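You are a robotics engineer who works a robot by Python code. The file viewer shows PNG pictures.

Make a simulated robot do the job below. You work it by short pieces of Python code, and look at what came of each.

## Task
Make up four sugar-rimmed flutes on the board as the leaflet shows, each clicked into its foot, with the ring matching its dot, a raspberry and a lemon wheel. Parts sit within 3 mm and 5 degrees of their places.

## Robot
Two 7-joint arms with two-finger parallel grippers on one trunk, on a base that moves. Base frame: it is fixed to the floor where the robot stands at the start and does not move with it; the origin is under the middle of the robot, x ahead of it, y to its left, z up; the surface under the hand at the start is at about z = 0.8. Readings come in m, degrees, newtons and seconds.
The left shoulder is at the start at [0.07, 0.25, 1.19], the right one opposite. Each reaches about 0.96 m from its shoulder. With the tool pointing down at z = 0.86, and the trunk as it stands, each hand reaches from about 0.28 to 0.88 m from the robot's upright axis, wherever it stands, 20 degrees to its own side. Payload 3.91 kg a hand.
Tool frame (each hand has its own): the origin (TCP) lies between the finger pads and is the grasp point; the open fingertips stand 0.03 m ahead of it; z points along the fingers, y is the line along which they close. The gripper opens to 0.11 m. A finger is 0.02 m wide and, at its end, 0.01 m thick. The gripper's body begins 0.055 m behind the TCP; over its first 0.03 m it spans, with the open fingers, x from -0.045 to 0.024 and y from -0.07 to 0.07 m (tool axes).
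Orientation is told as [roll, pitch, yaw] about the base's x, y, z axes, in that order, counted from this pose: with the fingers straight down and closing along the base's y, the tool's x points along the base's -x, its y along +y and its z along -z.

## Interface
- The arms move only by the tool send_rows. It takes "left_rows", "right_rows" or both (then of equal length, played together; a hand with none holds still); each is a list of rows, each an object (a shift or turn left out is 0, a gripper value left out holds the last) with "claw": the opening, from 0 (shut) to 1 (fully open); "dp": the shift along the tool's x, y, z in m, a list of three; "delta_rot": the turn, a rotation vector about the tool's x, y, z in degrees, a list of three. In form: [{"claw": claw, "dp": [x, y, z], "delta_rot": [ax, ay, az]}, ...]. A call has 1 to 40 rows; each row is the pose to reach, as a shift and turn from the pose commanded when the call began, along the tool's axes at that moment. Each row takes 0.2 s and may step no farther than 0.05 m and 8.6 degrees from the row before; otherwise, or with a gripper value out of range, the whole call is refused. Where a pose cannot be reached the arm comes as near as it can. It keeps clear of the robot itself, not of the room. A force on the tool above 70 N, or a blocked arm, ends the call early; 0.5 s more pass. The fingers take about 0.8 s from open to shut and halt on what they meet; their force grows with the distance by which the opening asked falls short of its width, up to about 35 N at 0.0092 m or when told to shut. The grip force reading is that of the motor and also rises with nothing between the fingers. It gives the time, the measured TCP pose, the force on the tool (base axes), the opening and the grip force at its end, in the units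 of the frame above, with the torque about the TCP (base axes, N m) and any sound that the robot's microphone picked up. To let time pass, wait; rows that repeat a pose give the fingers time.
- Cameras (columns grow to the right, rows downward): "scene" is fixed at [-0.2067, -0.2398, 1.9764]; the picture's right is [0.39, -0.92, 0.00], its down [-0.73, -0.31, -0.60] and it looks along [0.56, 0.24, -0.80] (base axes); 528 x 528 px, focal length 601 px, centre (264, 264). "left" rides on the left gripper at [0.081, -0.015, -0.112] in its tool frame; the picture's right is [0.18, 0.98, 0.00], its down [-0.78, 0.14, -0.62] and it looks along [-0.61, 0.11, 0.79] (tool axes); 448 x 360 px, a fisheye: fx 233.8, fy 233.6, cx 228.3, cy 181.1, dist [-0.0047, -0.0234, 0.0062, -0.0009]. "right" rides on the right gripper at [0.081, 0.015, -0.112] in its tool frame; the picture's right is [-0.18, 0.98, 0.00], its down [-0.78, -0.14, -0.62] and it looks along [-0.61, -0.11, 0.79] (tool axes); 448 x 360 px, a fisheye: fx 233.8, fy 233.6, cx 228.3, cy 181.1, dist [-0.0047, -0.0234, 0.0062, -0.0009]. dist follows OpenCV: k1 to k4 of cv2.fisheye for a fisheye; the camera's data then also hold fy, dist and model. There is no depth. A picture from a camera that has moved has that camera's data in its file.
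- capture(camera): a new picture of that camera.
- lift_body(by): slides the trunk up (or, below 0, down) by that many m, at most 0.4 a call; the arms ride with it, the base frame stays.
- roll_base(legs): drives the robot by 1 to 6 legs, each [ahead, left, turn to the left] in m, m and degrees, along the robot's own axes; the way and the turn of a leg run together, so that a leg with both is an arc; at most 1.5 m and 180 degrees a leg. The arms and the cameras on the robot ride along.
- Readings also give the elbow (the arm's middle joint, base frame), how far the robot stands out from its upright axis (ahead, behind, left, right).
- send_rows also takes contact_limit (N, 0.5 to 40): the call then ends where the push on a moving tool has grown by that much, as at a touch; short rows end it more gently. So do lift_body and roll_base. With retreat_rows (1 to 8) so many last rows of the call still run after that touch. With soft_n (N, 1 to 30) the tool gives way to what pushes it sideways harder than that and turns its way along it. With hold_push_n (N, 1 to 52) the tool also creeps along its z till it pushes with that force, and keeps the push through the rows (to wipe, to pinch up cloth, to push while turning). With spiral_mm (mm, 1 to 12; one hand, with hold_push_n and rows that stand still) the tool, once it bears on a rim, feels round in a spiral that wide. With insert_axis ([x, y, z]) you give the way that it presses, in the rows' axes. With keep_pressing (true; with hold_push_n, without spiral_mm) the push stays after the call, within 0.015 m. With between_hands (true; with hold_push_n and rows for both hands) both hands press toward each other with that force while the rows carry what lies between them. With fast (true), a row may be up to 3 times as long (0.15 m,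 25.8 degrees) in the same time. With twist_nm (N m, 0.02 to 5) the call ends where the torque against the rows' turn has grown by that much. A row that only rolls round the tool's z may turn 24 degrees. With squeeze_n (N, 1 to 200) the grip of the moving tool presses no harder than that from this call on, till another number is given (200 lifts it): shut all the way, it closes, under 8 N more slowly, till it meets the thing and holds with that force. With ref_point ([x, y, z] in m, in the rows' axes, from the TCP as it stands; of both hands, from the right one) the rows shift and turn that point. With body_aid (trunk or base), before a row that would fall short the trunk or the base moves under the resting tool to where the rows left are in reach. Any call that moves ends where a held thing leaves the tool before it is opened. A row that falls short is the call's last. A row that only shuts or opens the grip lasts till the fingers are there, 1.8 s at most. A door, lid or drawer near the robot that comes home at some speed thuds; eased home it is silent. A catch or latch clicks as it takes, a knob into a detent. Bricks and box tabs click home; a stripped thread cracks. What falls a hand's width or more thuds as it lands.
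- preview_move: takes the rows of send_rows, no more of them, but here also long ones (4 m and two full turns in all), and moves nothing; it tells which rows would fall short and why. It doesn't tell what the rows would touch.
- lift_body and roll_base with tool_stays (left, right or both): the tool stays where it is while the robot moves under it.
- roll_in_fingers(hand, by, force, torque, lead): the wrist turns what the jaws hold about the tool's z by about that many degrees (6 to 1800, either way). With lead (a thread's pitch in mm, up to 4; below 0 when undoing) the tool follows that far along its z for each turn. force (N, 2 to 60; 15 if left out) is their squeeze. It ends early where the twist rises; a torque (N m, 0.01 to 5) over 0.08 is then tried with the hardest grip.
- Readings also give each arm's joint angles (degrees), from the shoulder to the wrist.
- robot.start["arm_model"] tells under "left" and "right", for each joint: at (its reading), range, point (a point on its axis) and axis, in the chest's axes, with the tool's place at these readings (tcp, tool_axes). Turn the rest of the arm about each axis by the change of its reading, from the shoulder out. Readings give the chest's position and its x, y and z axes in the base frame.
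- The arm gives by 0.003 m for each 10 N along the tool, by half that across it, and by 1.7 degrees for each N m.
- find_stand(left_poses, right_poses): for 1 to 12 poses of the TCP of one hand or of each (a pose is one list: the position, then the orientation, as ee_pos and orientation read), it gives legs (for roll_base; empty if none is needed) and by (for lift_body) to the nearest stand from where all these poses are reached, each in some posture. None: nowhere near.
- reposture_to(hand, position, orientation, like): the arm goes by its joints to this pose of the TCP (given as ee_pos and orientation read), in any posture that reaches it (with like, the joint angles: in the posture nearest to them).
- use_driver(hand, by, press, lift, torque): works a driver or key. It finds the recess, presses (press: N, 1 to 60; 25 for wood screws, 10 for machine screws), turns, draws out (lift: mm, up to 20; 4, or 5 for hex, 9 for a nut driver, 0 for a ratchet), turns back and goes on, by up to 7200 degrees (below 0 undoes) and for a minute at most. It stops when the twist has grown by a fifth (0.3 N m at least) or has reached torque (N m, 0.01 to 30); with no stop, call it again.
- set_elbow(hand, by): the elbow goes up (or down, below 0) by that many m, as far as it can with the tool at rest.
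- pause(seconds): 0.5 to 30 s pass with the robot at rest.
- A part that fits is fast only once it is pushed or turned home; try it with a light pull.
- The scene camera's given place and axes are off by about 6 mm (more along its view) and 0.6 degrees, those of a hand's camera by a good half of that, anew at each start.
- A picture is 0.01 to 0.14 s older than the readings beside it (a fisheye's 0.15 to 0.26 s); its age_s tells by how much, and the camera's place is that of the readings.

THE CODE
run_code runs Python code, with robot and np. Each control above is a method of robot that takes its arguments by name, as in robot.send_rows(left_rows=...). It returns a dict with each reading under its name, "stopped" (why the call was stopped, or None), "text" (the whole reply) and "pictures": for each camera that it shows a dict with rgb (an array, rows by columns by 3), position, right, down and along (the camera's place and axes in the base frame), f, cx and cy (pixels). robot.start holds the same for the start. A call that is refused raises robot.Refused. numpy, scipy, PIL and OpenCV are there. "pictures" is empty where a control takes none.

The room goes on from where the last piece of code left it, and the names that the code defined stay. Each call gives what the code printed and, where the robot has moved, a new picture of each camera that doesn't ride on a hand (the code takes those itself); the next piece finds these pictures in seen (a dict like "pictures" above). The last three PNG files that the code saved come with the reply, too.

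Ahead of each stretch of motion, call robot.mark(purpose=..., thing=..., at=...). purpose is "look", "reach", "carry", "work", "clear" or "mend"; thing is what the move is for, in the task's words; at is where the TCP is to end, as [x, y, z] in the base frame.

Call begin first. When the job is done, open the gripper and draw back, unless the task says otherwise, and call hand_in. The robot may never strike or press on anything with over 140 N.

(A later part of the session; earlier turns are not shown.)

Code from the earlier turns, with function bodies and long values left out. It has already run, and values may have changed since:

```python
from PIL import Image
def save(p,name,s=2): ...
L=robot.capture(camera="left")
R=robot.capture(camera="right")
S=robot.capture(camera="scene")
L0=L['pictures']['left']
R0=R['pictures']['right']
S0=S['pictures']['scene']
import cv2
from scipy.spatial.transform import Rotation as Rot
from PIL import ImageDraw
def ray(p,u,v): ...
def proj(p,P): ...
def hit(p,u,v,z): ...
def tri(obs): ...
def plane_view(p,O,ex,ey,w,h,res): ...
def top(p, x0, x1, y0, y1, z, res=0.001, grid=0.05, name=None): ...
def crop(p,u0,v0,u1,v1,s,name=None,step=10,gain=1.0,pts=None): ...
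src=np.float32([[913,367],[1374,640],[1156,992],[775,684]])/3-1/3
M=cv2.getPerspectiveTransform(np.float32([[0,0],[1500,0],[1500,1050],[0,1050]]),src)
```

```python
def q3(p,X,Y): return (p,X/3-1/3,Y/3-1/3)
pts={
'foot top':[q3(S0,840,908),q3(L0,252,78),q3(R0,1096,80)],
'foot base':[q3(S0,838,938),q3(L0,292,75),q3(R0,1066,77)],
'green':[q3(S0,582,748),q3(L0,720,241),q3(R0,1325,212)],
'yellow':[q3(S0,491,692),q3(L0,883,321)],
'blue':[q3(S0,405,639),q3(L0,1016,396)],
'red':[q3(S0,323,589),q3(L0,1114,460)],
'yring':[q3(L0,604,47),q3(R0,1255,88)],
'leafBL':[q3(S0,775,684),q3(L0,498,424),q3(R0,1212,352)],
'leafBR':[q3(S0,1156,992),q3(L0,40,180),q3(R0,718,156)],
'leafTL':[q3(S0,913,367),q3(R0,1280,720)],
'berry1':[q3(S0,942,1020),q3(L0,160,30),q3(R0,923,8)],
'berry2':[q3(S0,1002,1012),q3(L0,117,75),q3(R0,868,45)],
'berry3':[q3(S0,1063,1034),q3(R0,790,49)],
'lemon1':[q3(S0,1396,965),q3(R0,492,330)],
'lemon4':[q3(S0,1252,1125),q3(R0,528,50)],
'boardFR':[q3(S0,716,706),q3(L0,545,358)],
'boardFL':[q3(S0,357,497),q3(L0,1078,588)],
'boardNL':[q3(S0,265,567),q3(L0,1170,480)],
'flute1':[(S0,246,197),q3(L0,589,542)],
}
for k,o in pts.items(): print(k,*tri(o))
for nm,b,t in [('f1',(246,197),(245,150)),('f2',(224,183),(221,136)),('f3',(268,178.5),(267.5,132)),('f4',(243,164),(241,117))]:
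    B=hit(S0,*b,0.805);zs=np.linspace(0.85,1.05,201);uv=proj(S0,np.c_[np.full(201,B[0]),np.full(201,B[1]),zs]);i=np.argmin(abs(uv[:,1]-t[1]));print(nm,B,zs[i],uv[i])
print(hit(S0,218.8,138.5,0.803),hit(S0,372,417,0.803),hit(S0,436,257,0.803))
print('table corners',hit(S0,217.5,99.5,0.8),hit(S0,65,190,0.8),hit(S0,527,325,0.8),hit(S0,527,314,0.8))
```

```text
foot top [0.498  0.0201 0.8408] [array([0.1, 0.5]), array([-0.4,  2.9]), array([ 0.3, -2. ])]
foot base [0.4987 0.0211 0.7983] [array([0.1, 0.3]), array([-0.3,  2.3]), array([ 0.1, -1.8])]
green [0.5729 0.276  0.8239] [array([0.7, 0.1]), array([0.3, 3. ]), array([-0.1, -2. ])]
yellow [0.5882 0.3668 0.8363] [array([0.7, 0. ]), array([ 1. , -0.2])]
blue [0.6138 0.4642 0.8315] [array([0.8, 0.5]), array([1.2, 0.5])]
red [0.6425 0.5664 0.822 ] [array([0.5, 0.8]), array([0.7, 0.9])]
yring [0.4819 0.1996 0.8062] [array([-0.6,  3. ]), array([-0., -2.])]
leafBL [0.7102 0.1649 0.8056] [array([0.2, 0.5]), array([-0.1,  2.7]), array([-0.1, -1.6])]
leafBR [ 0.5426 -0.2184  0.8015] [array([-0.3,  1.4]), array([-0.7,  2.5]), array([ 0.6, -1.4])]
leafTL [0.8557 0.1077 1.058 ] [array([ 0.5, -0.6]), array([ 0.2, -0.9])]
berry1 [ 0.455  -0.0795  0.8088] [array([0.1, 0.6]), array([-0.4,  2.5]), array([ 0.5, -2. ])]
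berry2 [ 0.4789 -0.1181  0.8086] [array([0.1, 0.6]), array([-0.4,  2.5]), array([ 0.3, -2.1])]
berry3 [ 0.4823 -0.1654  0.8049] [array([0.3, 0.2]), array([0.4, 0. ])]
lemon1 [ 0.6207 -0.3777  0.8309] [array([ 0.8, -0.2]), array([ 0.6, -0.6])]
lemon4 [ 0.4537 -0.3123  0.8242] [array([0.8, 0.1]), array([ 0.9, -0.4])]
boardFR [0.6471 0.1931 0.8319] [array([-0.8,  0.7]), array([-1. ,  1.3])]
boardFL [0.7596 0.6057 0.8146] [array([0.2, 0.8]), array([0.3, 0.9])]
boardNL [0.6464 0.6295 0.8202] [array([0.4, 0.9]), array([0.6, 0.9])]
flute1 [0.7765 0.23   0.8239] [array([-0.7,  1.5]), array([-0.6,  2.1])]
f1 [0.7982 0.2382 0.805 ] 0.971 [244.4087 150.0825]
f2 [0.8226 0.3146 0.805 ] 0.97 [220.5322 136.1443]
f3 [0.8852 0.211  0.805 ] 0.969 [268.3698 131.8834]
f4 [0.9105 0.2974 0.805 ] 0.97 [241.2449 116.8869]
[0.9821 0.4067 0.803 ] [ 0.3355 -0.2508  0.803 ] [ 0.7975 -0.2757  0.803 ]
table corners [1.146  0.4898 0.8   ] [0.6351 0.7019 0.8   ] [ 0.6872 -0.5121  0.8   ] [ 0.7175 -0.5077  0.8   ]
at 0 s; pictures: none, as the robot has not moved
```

```python
import pickle,time
RB=np.diag([-1.,1,-1])
def ori2R(o): return Rot.from_euler('xyz',o,degrees=True).as_matrix()@RB
def R2ori(R): return Rot.from_matrix(R@RB).as_euler('xyz',degrees=True)
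def Rd(yaw=0,tilt=0,roll=0):
    # tool down, heading yaw, fingers tilted forward by tilt, rolled about own z
    return Rot.from_euler('z',yaw,degrees=True).as_matrix()@Rot.from_euler('y',-tilt,degrees=True).as_matrix()@RB@Rot.from_euler('z',roll,degrees=True).as_matrix()
TH=-23.0
nT=np.array([np.cos(np.radians(TH)),np.sin(np.radians(TH)),0]);tT=np.array([-nT[1],nT[0],0])
def W(d,l,z): return d*nT+l*tT+np.array([0,0,z])
def T(P): P=np.asarray(P); return np.array([P[:3]@nT,P[:3]@tT,P[2]])
last=robot.start
cmd={h:[np.array(last[h+'_ee_pos'],float),ori2R(last[h+'_orientation'])] for h in('left','right')}
claw={'left':1.0,'right':1.0}
def meas(h,r=None):
    r=r or last; return np.array(r[h+'_ee_pos'],float),ori2R(r[h+'_orientation'])
def resync(hs=('left','right')):
    for h in hs: cmd[h]=list(meas(h))
def plan(h,wps,win=2.0,start=None,n=None):
    # wps: dicts p,R,c(opening m),v(step m per row),w (deg per row)
    p0,R0_=start or cmd[h];c0=claw[h]
    ts=[0];Ps=[np.array(p0)];Rs=[R0_];Cs=[c0]
    for w in wps:
        p=np.array(w.get('p',Ps[-1]),float);R=w.get('R',Rs[-1]);c=w['c']/0.11 if 'c' in w else Cs[-1]
        ang=np.degrees(Rot.from_matrix(Rs[-1].T@R).magnitude())
        dt=max(np.linalg.norm(p-Ps[-1])/w.get('v',0.044),ang/w.get('w',7.8),abs(c-Cs[-1])/0.25,w.get('t',0.01))
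        ts.append(ts[-1]+dt);Ps.append(p);Rs.append(R);Cs.append(c)
    ts=np.array(ts);Ps=np.array(Ps)
    from scipy.spatial.transform import Slerp
    sl=Slerp(ts,Rot.from_matrix(np.array(Rs)))
    tot=ts[-1]+win;N=n or int(np.ceil(tot-1e-6));out=[]
    for i in range(1,N+1):
        t=tot*i/N;tt=np.clip(t-win*(np.arange(15)+.5)/15,0,ts[-1])
        if i==N: tt[:]=ts[-1]
        p=np.array([np.interp(tt,ts,Ps[:,k]).mean() for k in range(3)]);R=sl(tt).mean().as_matrix();c=np.interp(tt,ts,Cs).mean()
        out.append((p,R,float(np.clip(c,0,1))))
    return out
def torows(h,path,useclaw=True):
    p0,R0_=cmd[h];rows=[]
    for p,R,c in path:
        r={'dp':[float(x) for x in R0_.T@(p-p0)],'delta_rot':[float(x) for x in Rot.from_matrix(R0_.T@R).as_rotvec(degrees=True)]}
        if useclaw: r['claw']=c
        rows.append(r)
    return rows
def brief(r,hs=('left','right')):
    print('t',r.get('time_s'),'stopped',r.get('stopped'))
    for h in hs:
        p,R=meas(h,r)
        print(h,'p',p,'T',T(p),'ori',r[h+'_orientation'],'err mm',np.round((p-cmd[h][0])*1000,1),'deg %.2f'%np.degrees(Rot.from_matrix(R.T@cmd[h][1]).magnitude()),'\n   F',r[h+'_wrist_force'],'tq',r[h+'_ft_torque'],'open',r[h+'_opening'],'grip',r[h+'_grip_force'],'q',r[h+'_joint angles'],'elbowT',T(r[h+'_elbow']))
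    std=('left_','right_','time_s','trunk travel','robot x','stands out','chest ')
    for ln in r['text'].split('\n'):
        if ln.strip() and not ln.startswith(std): print('  >>',ln)
    for k in r:
        if k not in robot.start: print('  **',k,r[k])
def mkpaths(left=None,right=None,win=2.0):
    d={h:w for h,w in(('left',left),('right',right)) if w}
    N=max(len(plan(h,w,win)) for h,w in d.items())
    return {h:plan(h,w,win,n=N) for h,w in d.items()}
def pv(left=None,right=None,win=2.0):
    P=mkpaths(left,right,win);N=len(list(P.values())[0]);idx=np.unique(np.round(np.linspace(0,N-1,min(N,40))).astype(int))
    r=robot.preview_move(**{h+'_rows':torows(h,[P[h][i] for i in idx]) for h in P});print('rows',N,r['text']);return r
def runpaths(P,quiet=False,**kw):
    global last
    N=len(list(P.values())[0]);nch=-(-N//40);b=np.round(np.linspace(0,N,nch+1)).astype(int)
    for i0,i1 in zip(b[:-1],b[1:]):
        r=robot.send_rows(**{h+'_rows':torows(h,P[h][i0:i1],any(abs(x[2]-claw[h])>1e-6 for x in P[h][i0:i1])) for h in P},**kw);last=r
        for h in P: cmd[h]=[P[h][i1-1][0],P[h][i1-1][1]];claw[h]=P[h][i1-1][2]
        if r['stopped']: break
    if not quiet: brief(r,list(P))
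    if r['stopped']: resync(list(P))
    return r
def go(left=None,right=None,win=2.0,quiet=False,**kw): return runpaths(mkpaths(left,right,win),quiet,**kw)
def grip(h,c,quiet=False,**kw):
    global last
    r=robot.send_rows(**{h+'_rows':[{'claw':c/0.11}]},**kw);last=r;claw[h]=c/0.11
    if not quiet: brief(r,[h])
    return r
PICS={}
def snap(h,name):
    p=robot.capture(camera=h)['pictures'][h]
    if h!='scene': p['tcp'],p['R']=meas(h);p['hand']=h;p['open']=last[h+'_opening']
    p['raw']={k:p[k].copy() for k in('position','right','down','along')}
    PICS[name]=p
    if 'recal' in globals(): recal(p)
    return p
for nm,p,h in(('L0',L0,'left'),('R0',R0,'right'),('S0',S0,'scene')):
    if h!='scene': p['tcp'],p['R']=meas(h);p['hand']=h;p['open']=0.11
    p['raw']={k:p[k].copy() for k in('position','right','down','along')};PICS[nm]=p
    if h!='scene': print(p['R'].T@(p['position']-p['tcp']),p['R'].T@p['right'],p['R'].T@p['down'],p['R'].T@p['along'])
# arm kinematics
AM=robot.start['arm_model']
def fk(h,q):
    m=AM[h];R=np.eye(3);t=np.zeros(3);pts=[];axs=[]
    for i in range(7):
        a=np.array(m['axis'][i]);a=a/np.linalg.norm(a);c=np.array(m['point'][i])
        pts.append(R@c+t);axs.append(R@a)
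        Ri=Rot.from_rotvec(a*np.radians(q[i]-m['at'][i])).as_matrix()
        t=R@(c-Ri@c)+t;R=R@Ri
    return R@np.array(m['tcp'])+t,R@np.array(m['tool_axes']).T,np.array(pts),np.array(axs)
def chest(r=None):
    r=r or last;return np.array(r['chest position']),np.array(r['chest axes']).T
def ik(h,p,R,q0,ch=None,it=60):
    cp,cR=ch or chest();p=cR.T@(p-cp);R=cR.T@R;q=np.array(q0,float);rg=np.array(AM[h]['range']);mid=rg.mean(1);hw=(rg[:,1]-rg[:,0])/2
    for k in range(it):
        pp,RR,pts,axs=fk(h,q);e=np.r_[p-pp,0.3*Rot.from_matrix(R@RR.T).as_rotvec()]
        J=np.vstack([np.cross(axs,pp-pts).T,0.3*axs.T]);Ji=J.T@np.linalg.inv(J@J.T+1e-4*np.eye(6))
        x=(q-mid)/hw;dq=Ji@e+(np.eye(7)-np.linalg.pinv(J)@J)@(-0.15*x**7)*(k<it-10)
        dq*=min(1,0.3/max(abs(dq).max(),1e-9));q=np.clip(q+np.degrees(dq),rg[:,0],rg[:,1])
    pp,RR,pts,axs=fk(h,q)
    return q,np.linalg.norm(p-pp),np.degrees(Rot.from_matrix(R@RR.T).magnitude()),pts@cR.T+cp
Rl=Rd(-33,25)
panel=W(0.63,0.085,0.875)
camoff=np.array([0.081,-0.015,-0.112])
for d,l,z in[(0.55,0.13,0.90),(0.56,0.13,0.92)]:
    P=W(d,l,z);C=P+Rl@camoff;print(T(C),np.linalg.norm(C-panel),[T(P+Rl@np.array([0,s*0.06,0.03])) for s in(-1,1)],[T(P+Rl@np.array([-0.045,s*0.07,-0.055])) for s in(-1,1)])
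    v=Rl.T@(panel-C);print(np.degrees(np.arctan2(-v[0],v[2])),np.degrees(np.arctan2(v[1],np.hypot(v[0],v[2]))))
pv(left=[dict(p=W(0.55,0.13,0.92),R=Rl)],right=[dict(p=[0.335,-0.251,0.93],R=Rd(-23),c=0.05)])
```

```text
[ 0.0809 -0.0146 -0.1103] [ 0.178   0.984  -0.0004] [-0.7761  0.1401 -0.6149] [-0.6051  0.1098  0.7885]
[ 0.0811  0.0142 -0.1117] [-0.1791  0.9838 -0.0004] [-0.7744 -0.1412 -0.6168] [-0.6069 -0.1101  0.7871]
[0.4285 0.1362 0.9673] 0.22747215977947854 [array([0.5521, 0.0687, 0.8728]), array([0.5729, 0.1869, 0.8728])] [array([0.5551, 0.058 , 0.9689]), array([0.5794, 0.1959, 0.9689])]
41.00937357445208 -3.888111405805993
[0.4385 0.1362 0.9873] 0.2278250836166392 [array([0.5621, 0.0687, 0.8928]), array([0.5829, 0.1869, 0.8928])] [array([0.5651, 0.058 , 0.9889]), array([0.5894, 0.1959, 0.9889])]
35.3820876803843 -4.319909377296292
rows 11 right hand would fall short: row 11 (row 11: joint 4 at its end (1 is at the shoulder); short by 0.009 m and 1.0 degrees; the last pose is in reach with the trunk moved by 0.05 m; with body_aid the robot looks for a place from which the rows are in reach)
at 0 s; pictures: scene
```

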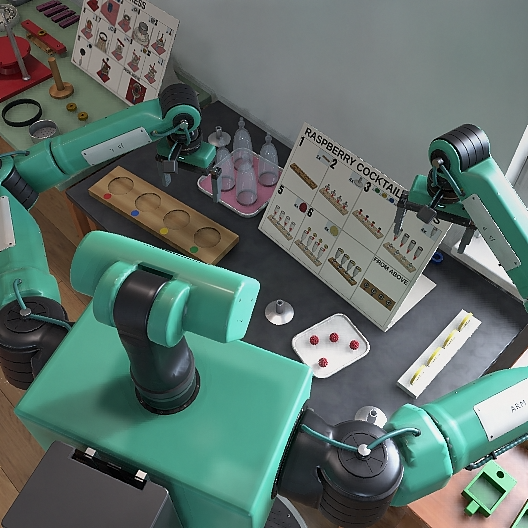

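```python
lw=[dict(p=W(0.50,0.20,0.97),R=Rd(-22,32),c=0.06),dict(p=W(0.588,0.11,0.912),R=Rd(-28,45),c=0.05)]
rw=[dict(p=[0.40,-0.25,1.0],R=Rd(-15),c=0.06),dict(p=[0.355,-0.255,0.915],R=Rd(-23),c=0.05)]
r=pv(left=lw,right=rw)
if 'short' not in r['text']:
    robot.mark(purpose='look',thing='leaflet (lemon wheel place), on the way to the feet',at=list(W(0.588,0.11,0.912)))
    go(left=lw,right=rw)
    L1=snap('left','L1');R1=snap('right','R1');S1=snap('scene','S1')
    Image.fromarray(L1['rgb'][::-1,::-1]).resize((1344,1080),Image.LANCZOS).save('L1.png');save(R1,'R1.png',3);save(S1,'S1.png',3)
```

```text
rows 12 every row is in reach
t 4.0 stopped None
left p [ 0.5829 -0.1289  0.9114] T [0.5869 0.1091 0.9114] ori [0.2, -44.7, -27.9] err mm [-1.3 -0.4 -0.6] deg 0.41 
   F [0.3, -0.8, 0.4] tq [0.02, 0.01, 0.05] open 0.0498 grip 0.1 q [70.5, 10.8, -90.6, 100.9, -151.4, 70.6, -109.9] elbowT [0.2895 0.4555 1.0575]
right p [ 0.3545 -0.2551  0.9149] T [ 0.426  -0.0963  0.9149] ori [0.2, 0.0, -22.9] err mm [-0.5 -0.1 -0.1] deg 0.22 
   F [0.2, -0.7, 0.1] tq [-0.03, 0.0, -0.04] open 0.0501 grip 0.0 q [67.9, 66.0, -83.8, 141.7, -106.8, 88.2, -81.7] elbowT [ 0.456  -0.4653  1.1255]
  >> left joints allow a turn about the tool's z of: [130.0, -300.0]
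  >> right joints allow a turn about the tool's z of: [260.0, -90.0]
  ** left joints allow a turn about the tool's z of [130.0, -300.0]
  ** right joints allow a turn about the tool's z of [260.0, -90.0]
at 4 s; pictures: scene, L1.png, R1.png, S1.png
```

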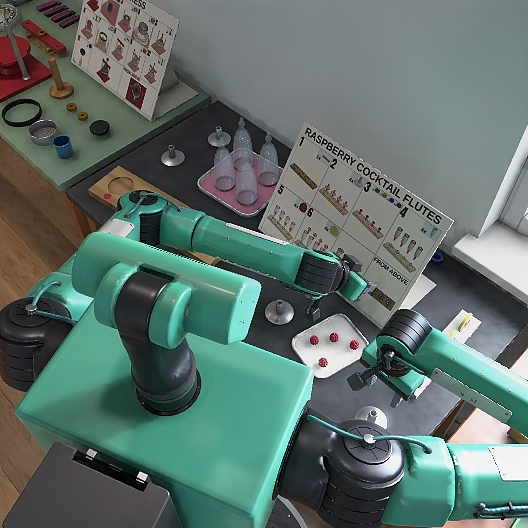

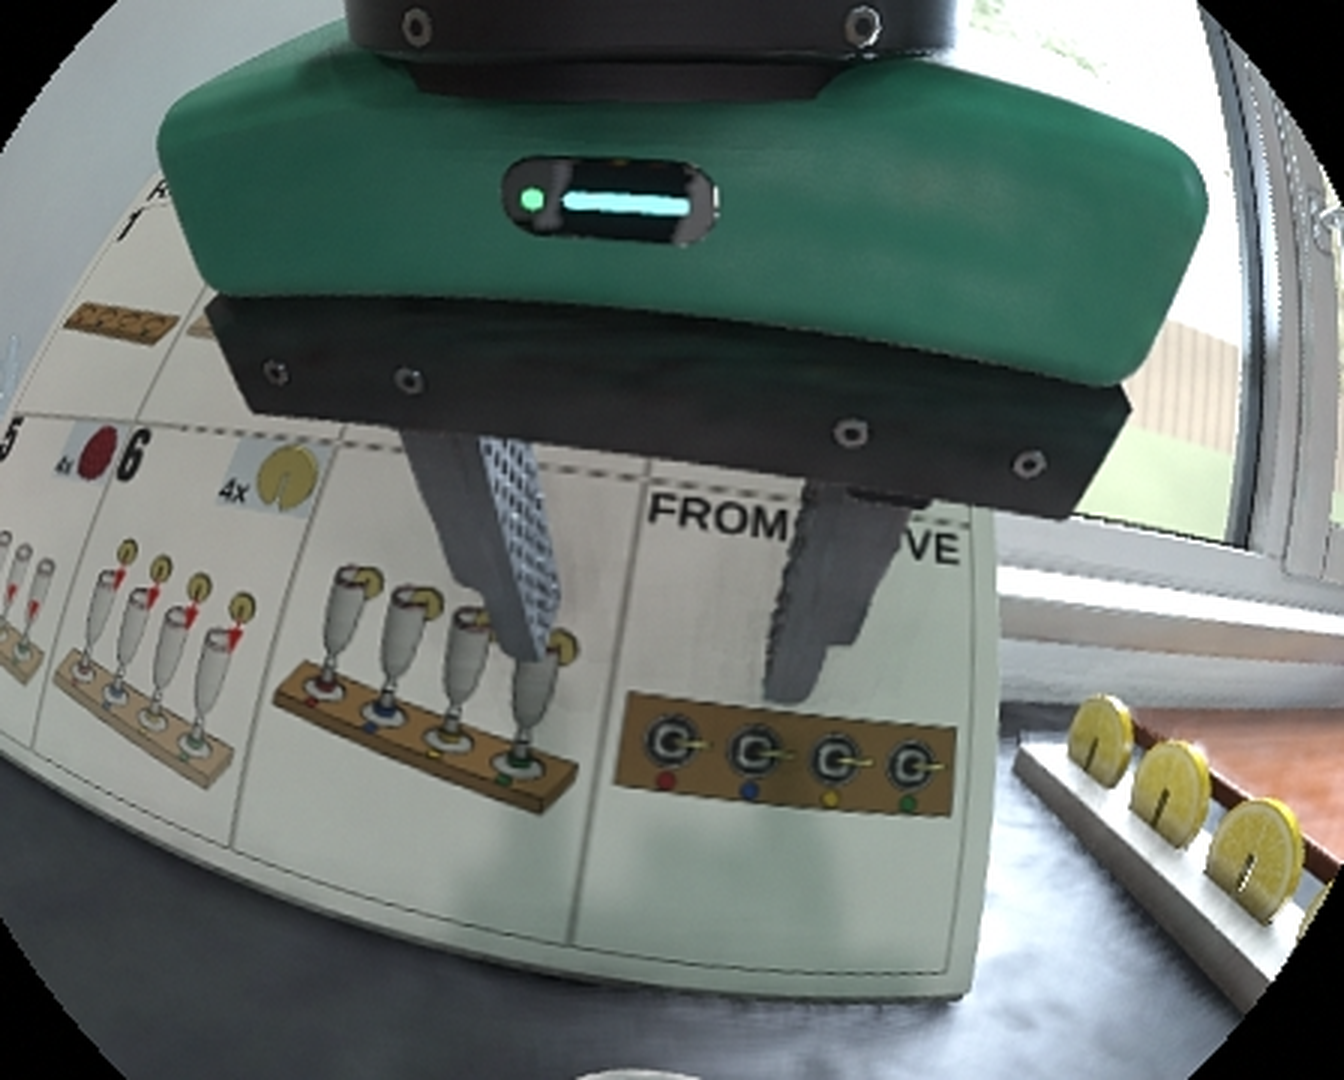

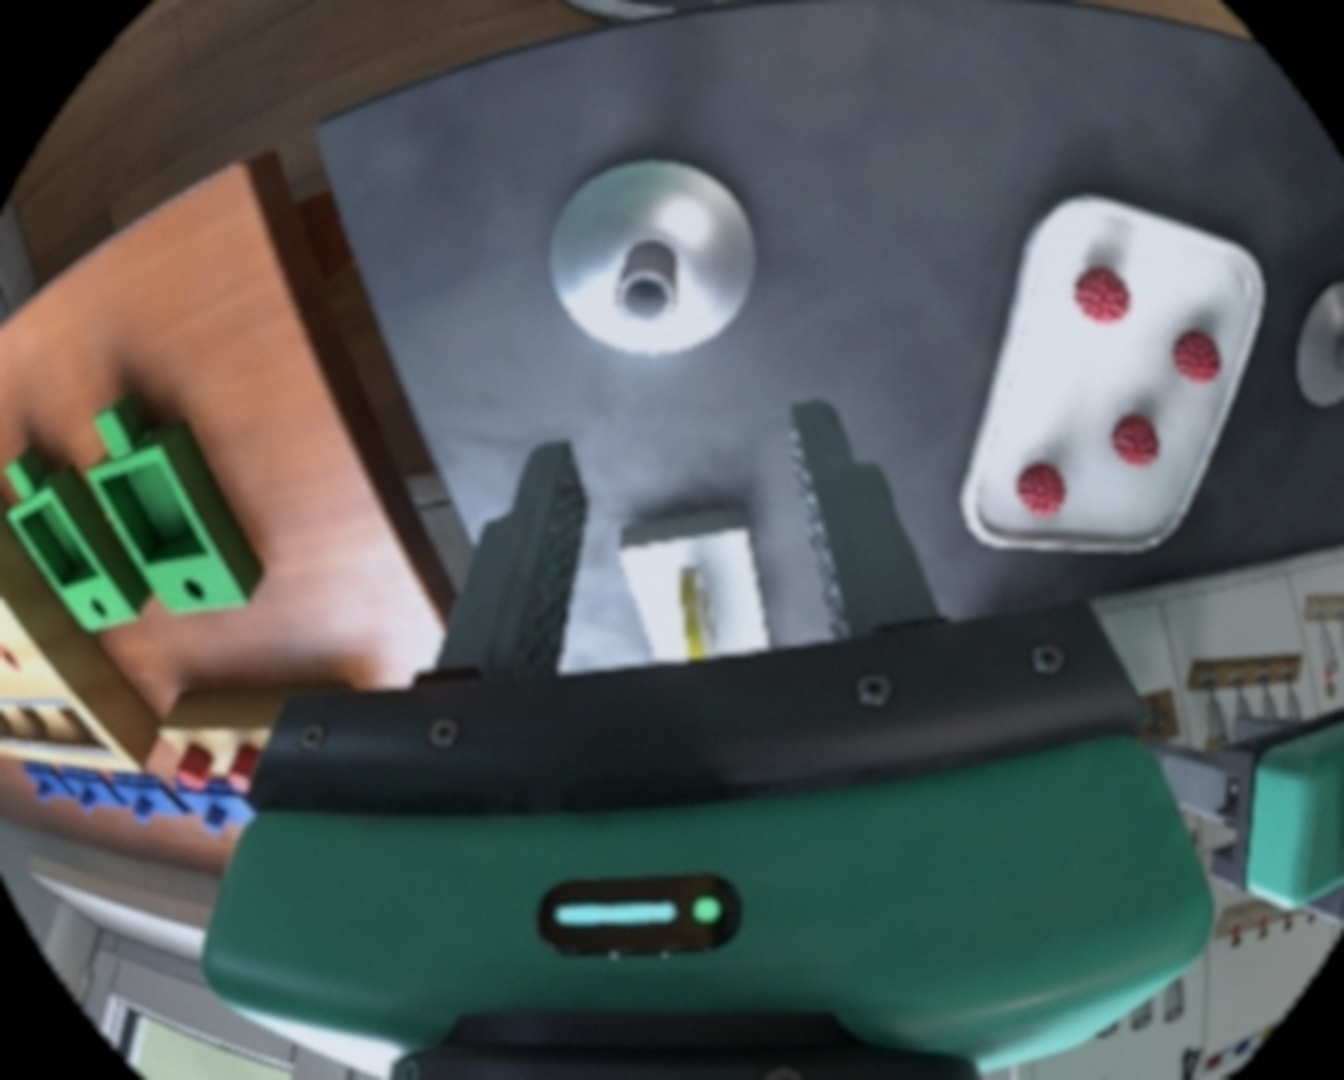

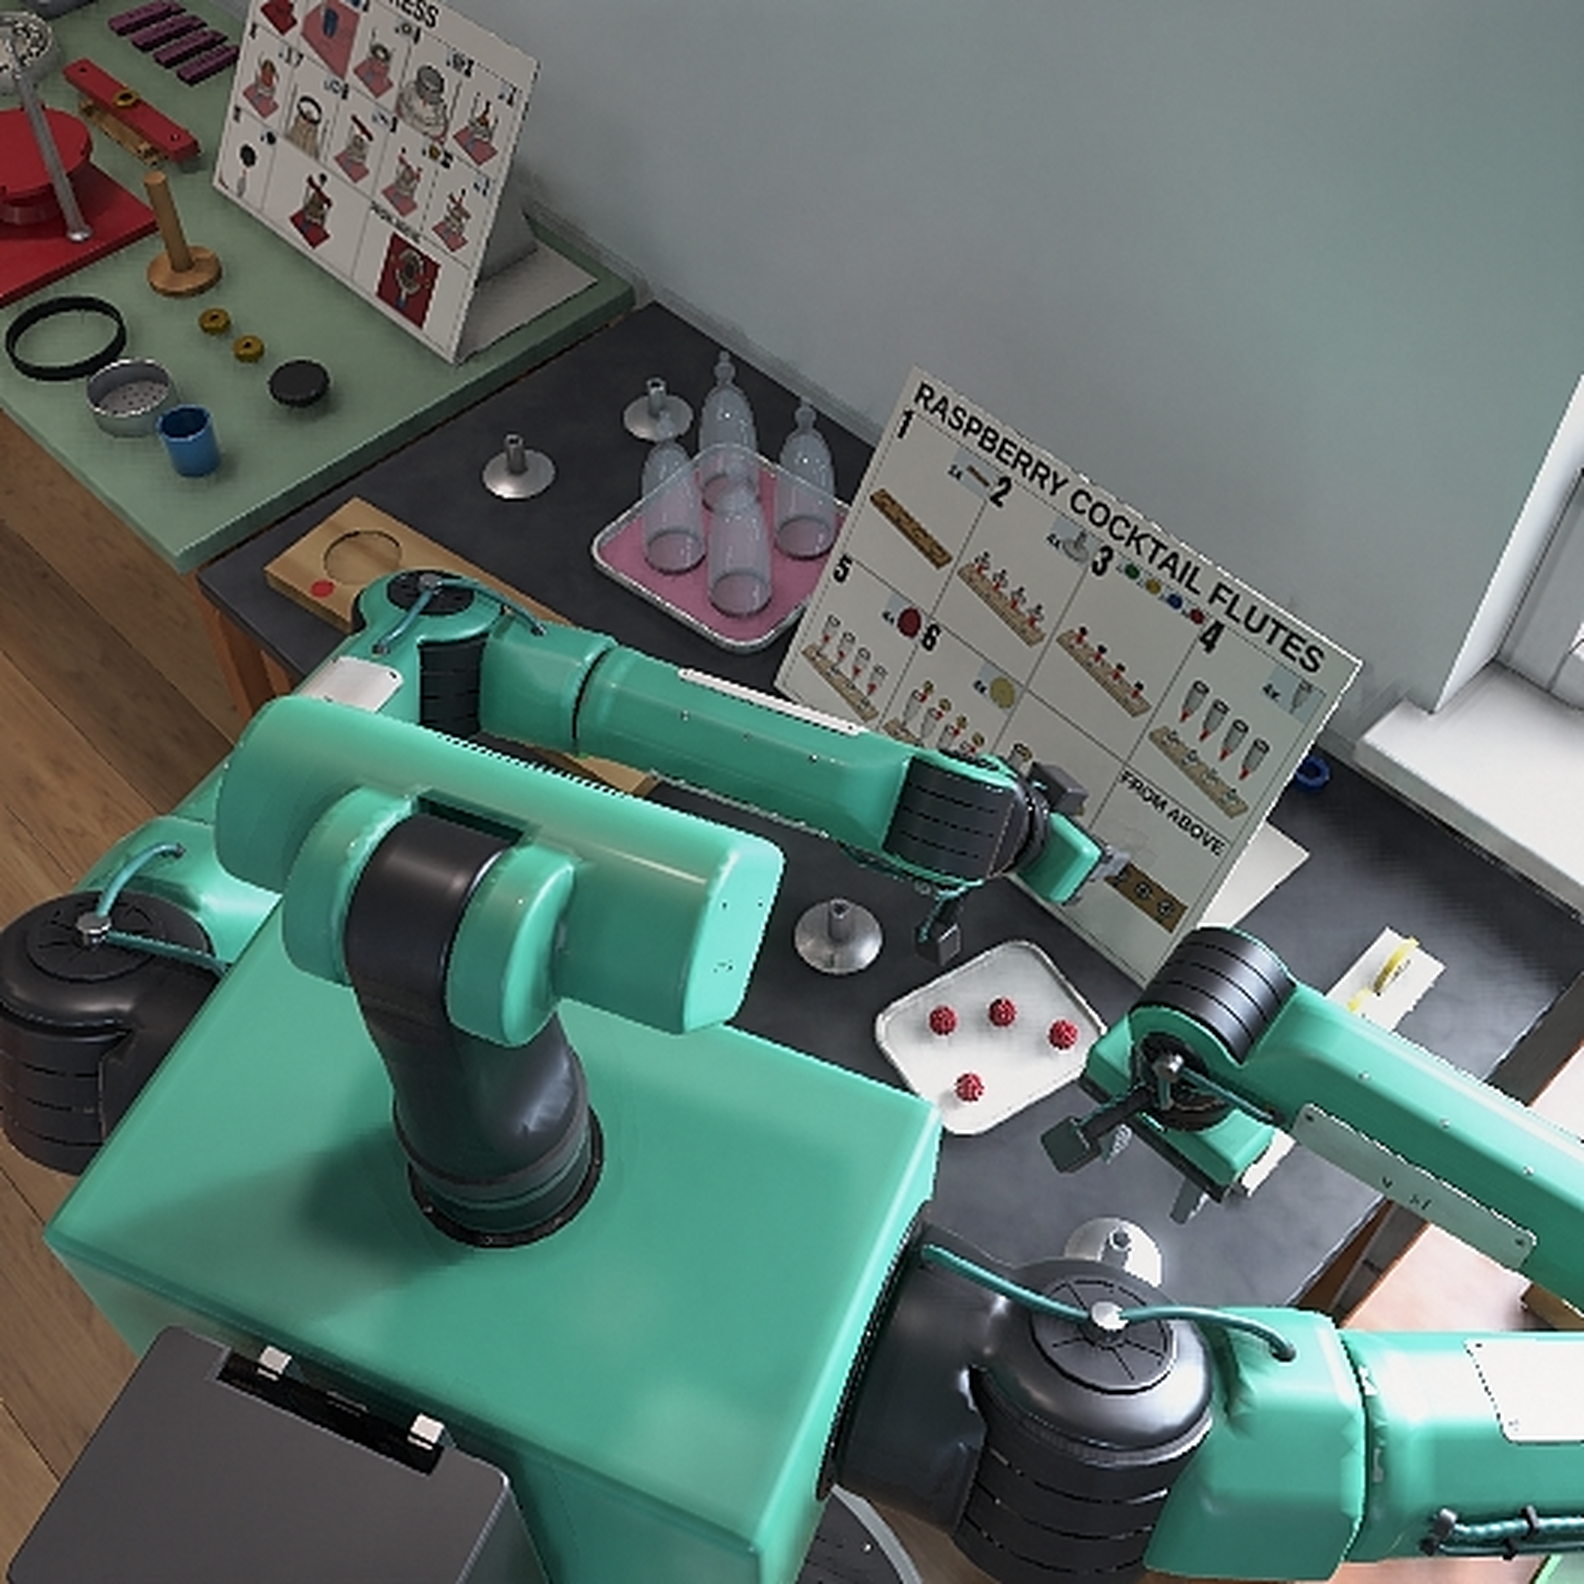

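```python
for p in (L0,L1,R0,R1):
    print(p['R'].T@(p['position']-p['tcp']),p['R'].T@p['right'],p['R'].T@p['down'],p['R'].T@p['along'])
up=np.array([0.517,0,0.856]);upW=W(up[0],0,up[2])
im=plane_view(L1,W(0.587,0.33,0.8)+0.14*upW,-tT,-upW,1500,600,0.00022);Image.fromarray(im).save('leaf2.png')
crop(R1,170,40,300,170,9,'c1.png')
crop(L1,0,50,110,160,10,'c2.png')
```

```text
[ 0.0809 -0.0146 -0.1103] [ 0.178   0.984  -0.0004] [-0.7761  0.1401 -0.6149] [-0.6051  0.1098  0.7885]
[ 0.0822 -0.0142 -0.111 ] [0.1791 0.9839 0.0003] [-0.7739  0.141  -0.6175] [-0.6075  0.1103  0.7866]
[ 0.0811  0.0142 -0.1117] [-0.1791  0.9838 -0.0004] [-0.7744 -0.1412 -0.6168] [-0.6069 -0.1101  0.7871]
[ 0.0794  0.0148 -0.1125] [-0.1782  0.984  -0.0006] [-0.7747 -0.1406 -0.6165] [-0.6067 -0.1095  0.7873]
at 4 s; pictures: leaf2.png, c1.png, c2.png
```

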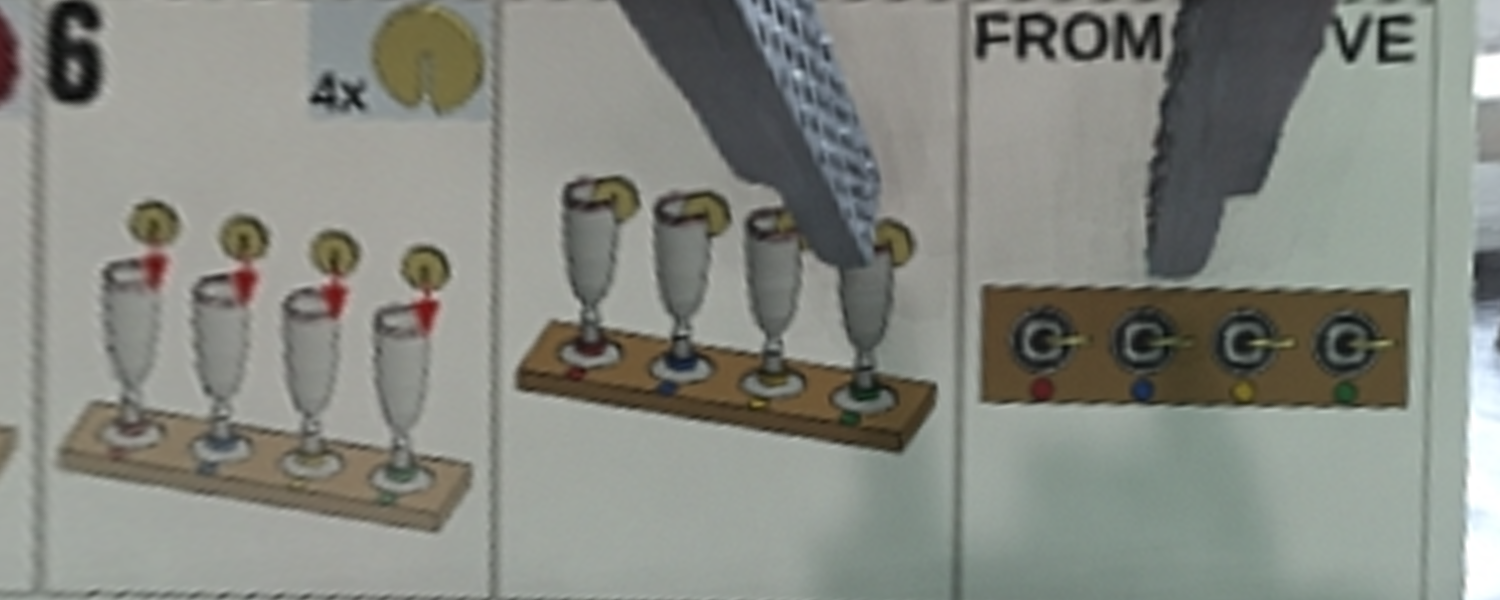

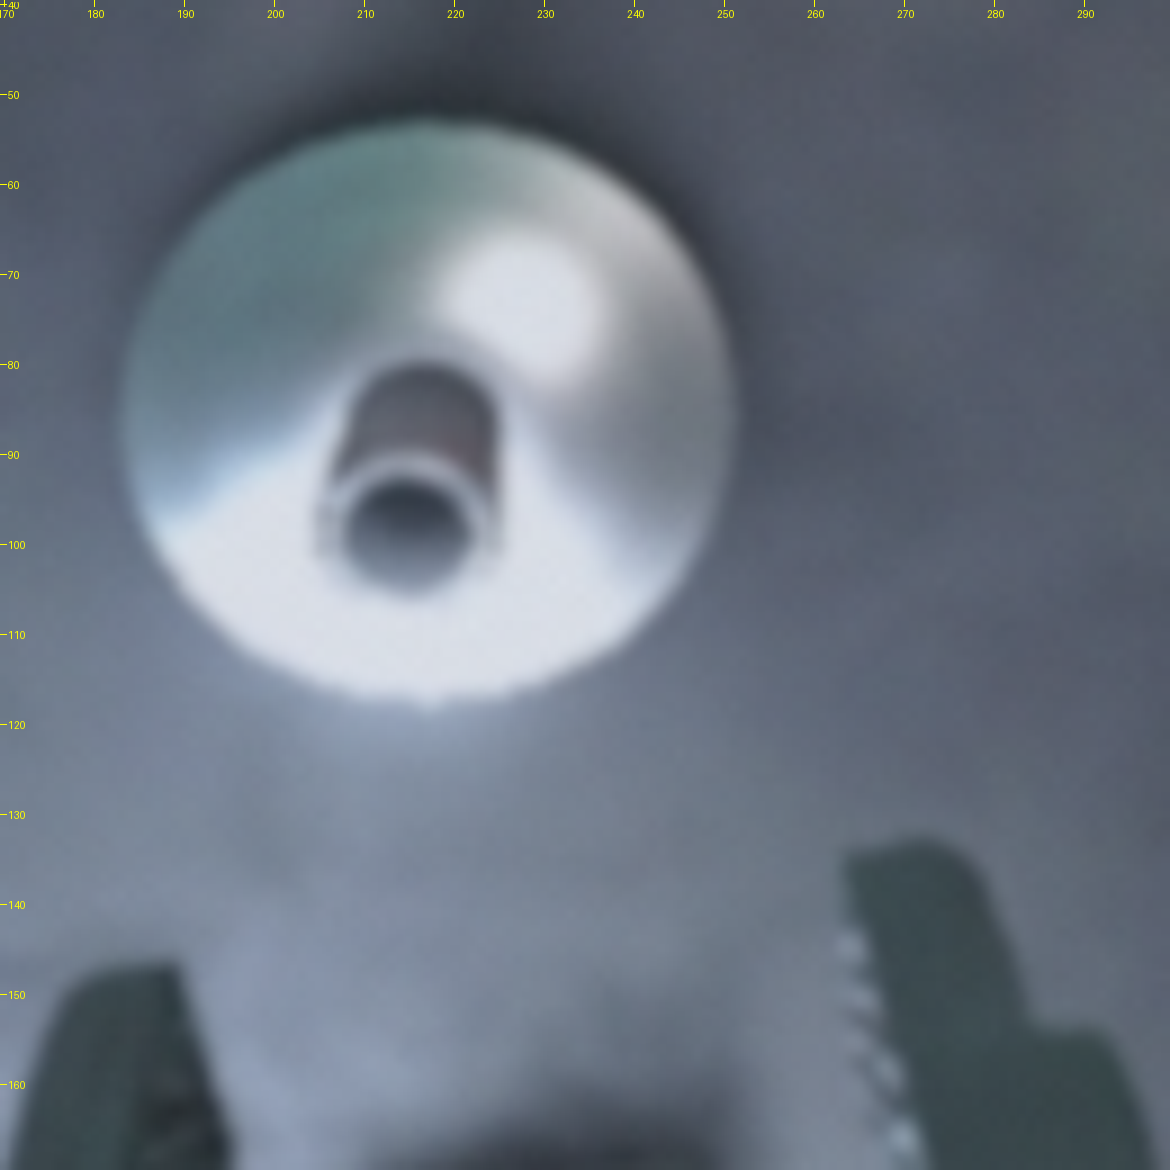

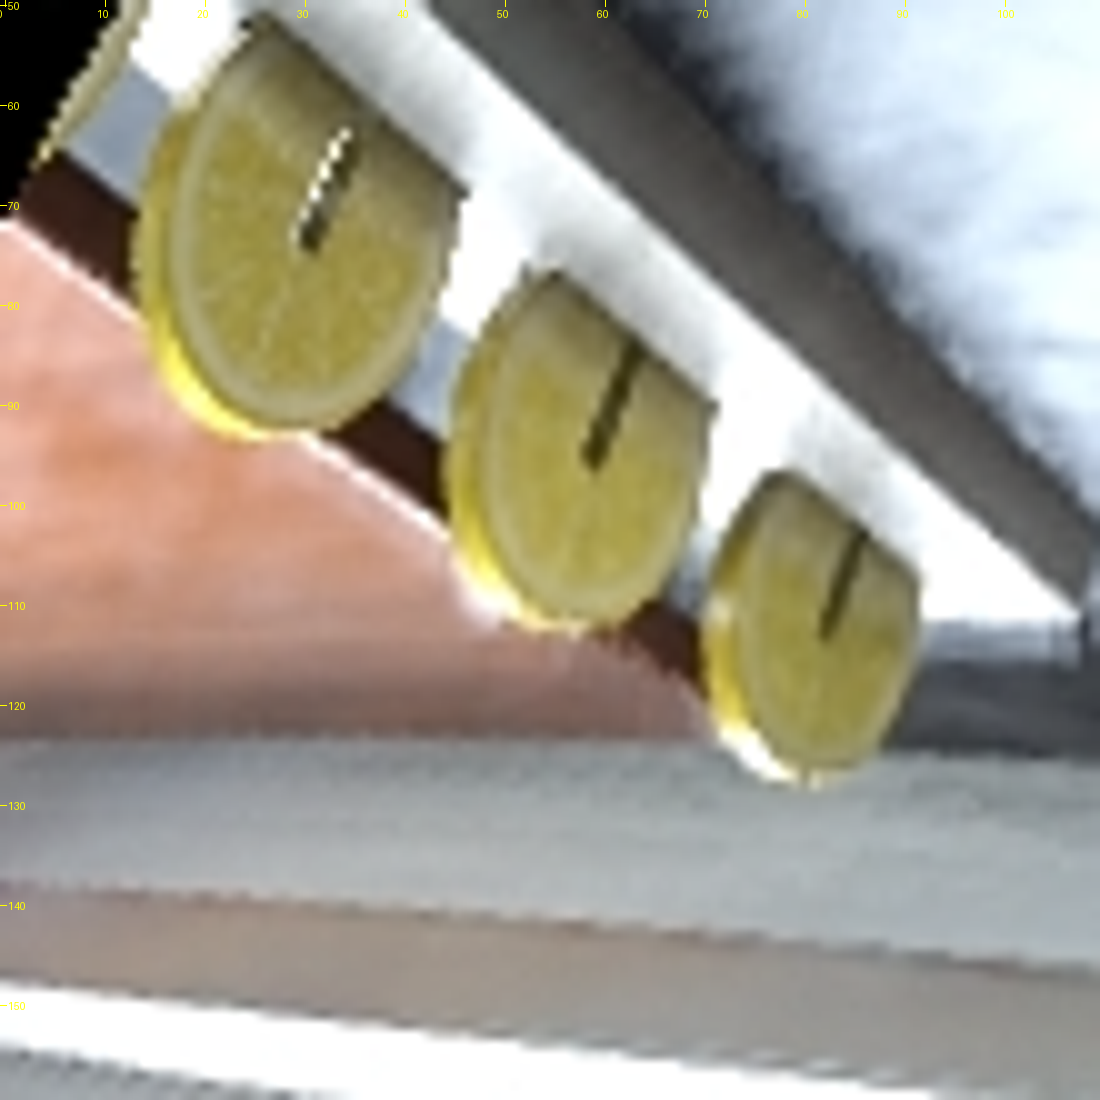

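```python
from scipy.optimize import least_squares
from scipy.ndimage import map_coordinates,gaussian_filter
NOM={'left':np.array([0.081,-0.015,-0.112]),'right':np.array([0.081,0.015,-0.112])}
def nomR(h):
    s=1 if h=='left' else -1
    r=np.array([0.1786*s,0.9839,0]);a=np.array([-0.6066,0.1101*s,0.7874]);r/=np.linalg.norm(r);a-=r*(a@r);a/=np.linalg.norm(a);return np.c_[r,np.cross(a,r),a]
def picTCP(p):
    h=p['hand'];Rc=np.c_[p['raw']['right'],p['raw']['down'],p['raw']['along']];U,_,Vt=np.linalg.svd(Rc);Rc=U@Vt
    R=Rc@nomR(h).T;return p['raw']['position']-R@NOM[h],R
for p in(L1,R1):
    h=p['hand'];a,b=picTCP(p);print(h,(a-cmd[h][0])*1000,(p['tcp']-cmd[h][0])*1000,Rot.from_matrix(b@cmd[h][1].T).as_rotvec(degrees=True),Rot.from_matrix(p['R']@cmd[h][1].T).as_rotvec(degrees=True))
def toolcam(p):
    h=p['hand'];c=CAL[h] if 'CAL' in globals() else np.zeros(6);Rc=Rot.from_rotvec(c[3:]).as_matrix()@nomR(h)
    q=dict(p);q['position']=NOM[h]+c[:3];q['right'],q['down'],q['along']=Rc.T;return q
for p in (L0,L1,R0,R1):
    o=p['open']/2;print(p['hand'],o,proj(toolcam(p),[[0.01,-o,0.03],[0.01,o,0.03],[-0.01,-o,0.03],[-0.01,o,0.03]]).ravel())
def fingerfig(p,name):
    o=p['open']/2;pts=np.array([[x,s*(o+t),z] for x in(0.01,-0.01) for s in(-1,1) for t in(0,0.01) for z in(0.03,0.02,0.01,0)])
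    return crop(p,110,100,350,230,6,name,pts=proj(toolcam(p),pts),gain=1.3)
fingerfig(L1,'c1.png');fingerfig(R1,'c2.png');fingerfig(L0,'c3.png')
```

```text
left [-1.0263  0.4271 -2.0312] [-1.3373 -0.4056 -0.6   ] [0.2143 0.1446 0.2582] [0.2659 0.1985 0.2411]
right [ 0.9855 -0.8006  0.4512] [-0.5 -0.1 -0.1] [ 0.2094 -0.0968  0.1222] [ 0.1842 -0.078   0.1   ]
left 0.055 [152.0212 125.209  305.5764 149.92   151.776  149.9341 296.6222 171.7615]
left 0.0249 [194.9885 130.7356 266.5931 142.3386 192.1185 155.4621 259.4459 165.6367]
right 0.055 [151.0236 149.92   304.5788 125.209  159.9778 171.7615 304.824  149.9341]
right 0.02505 [189.8014 142.3762 261.8306 130.7046 196.9595 165.6678 264.6868 155.4329]
at 4 s; pictures: c1.png, c2.png, c3.png
```

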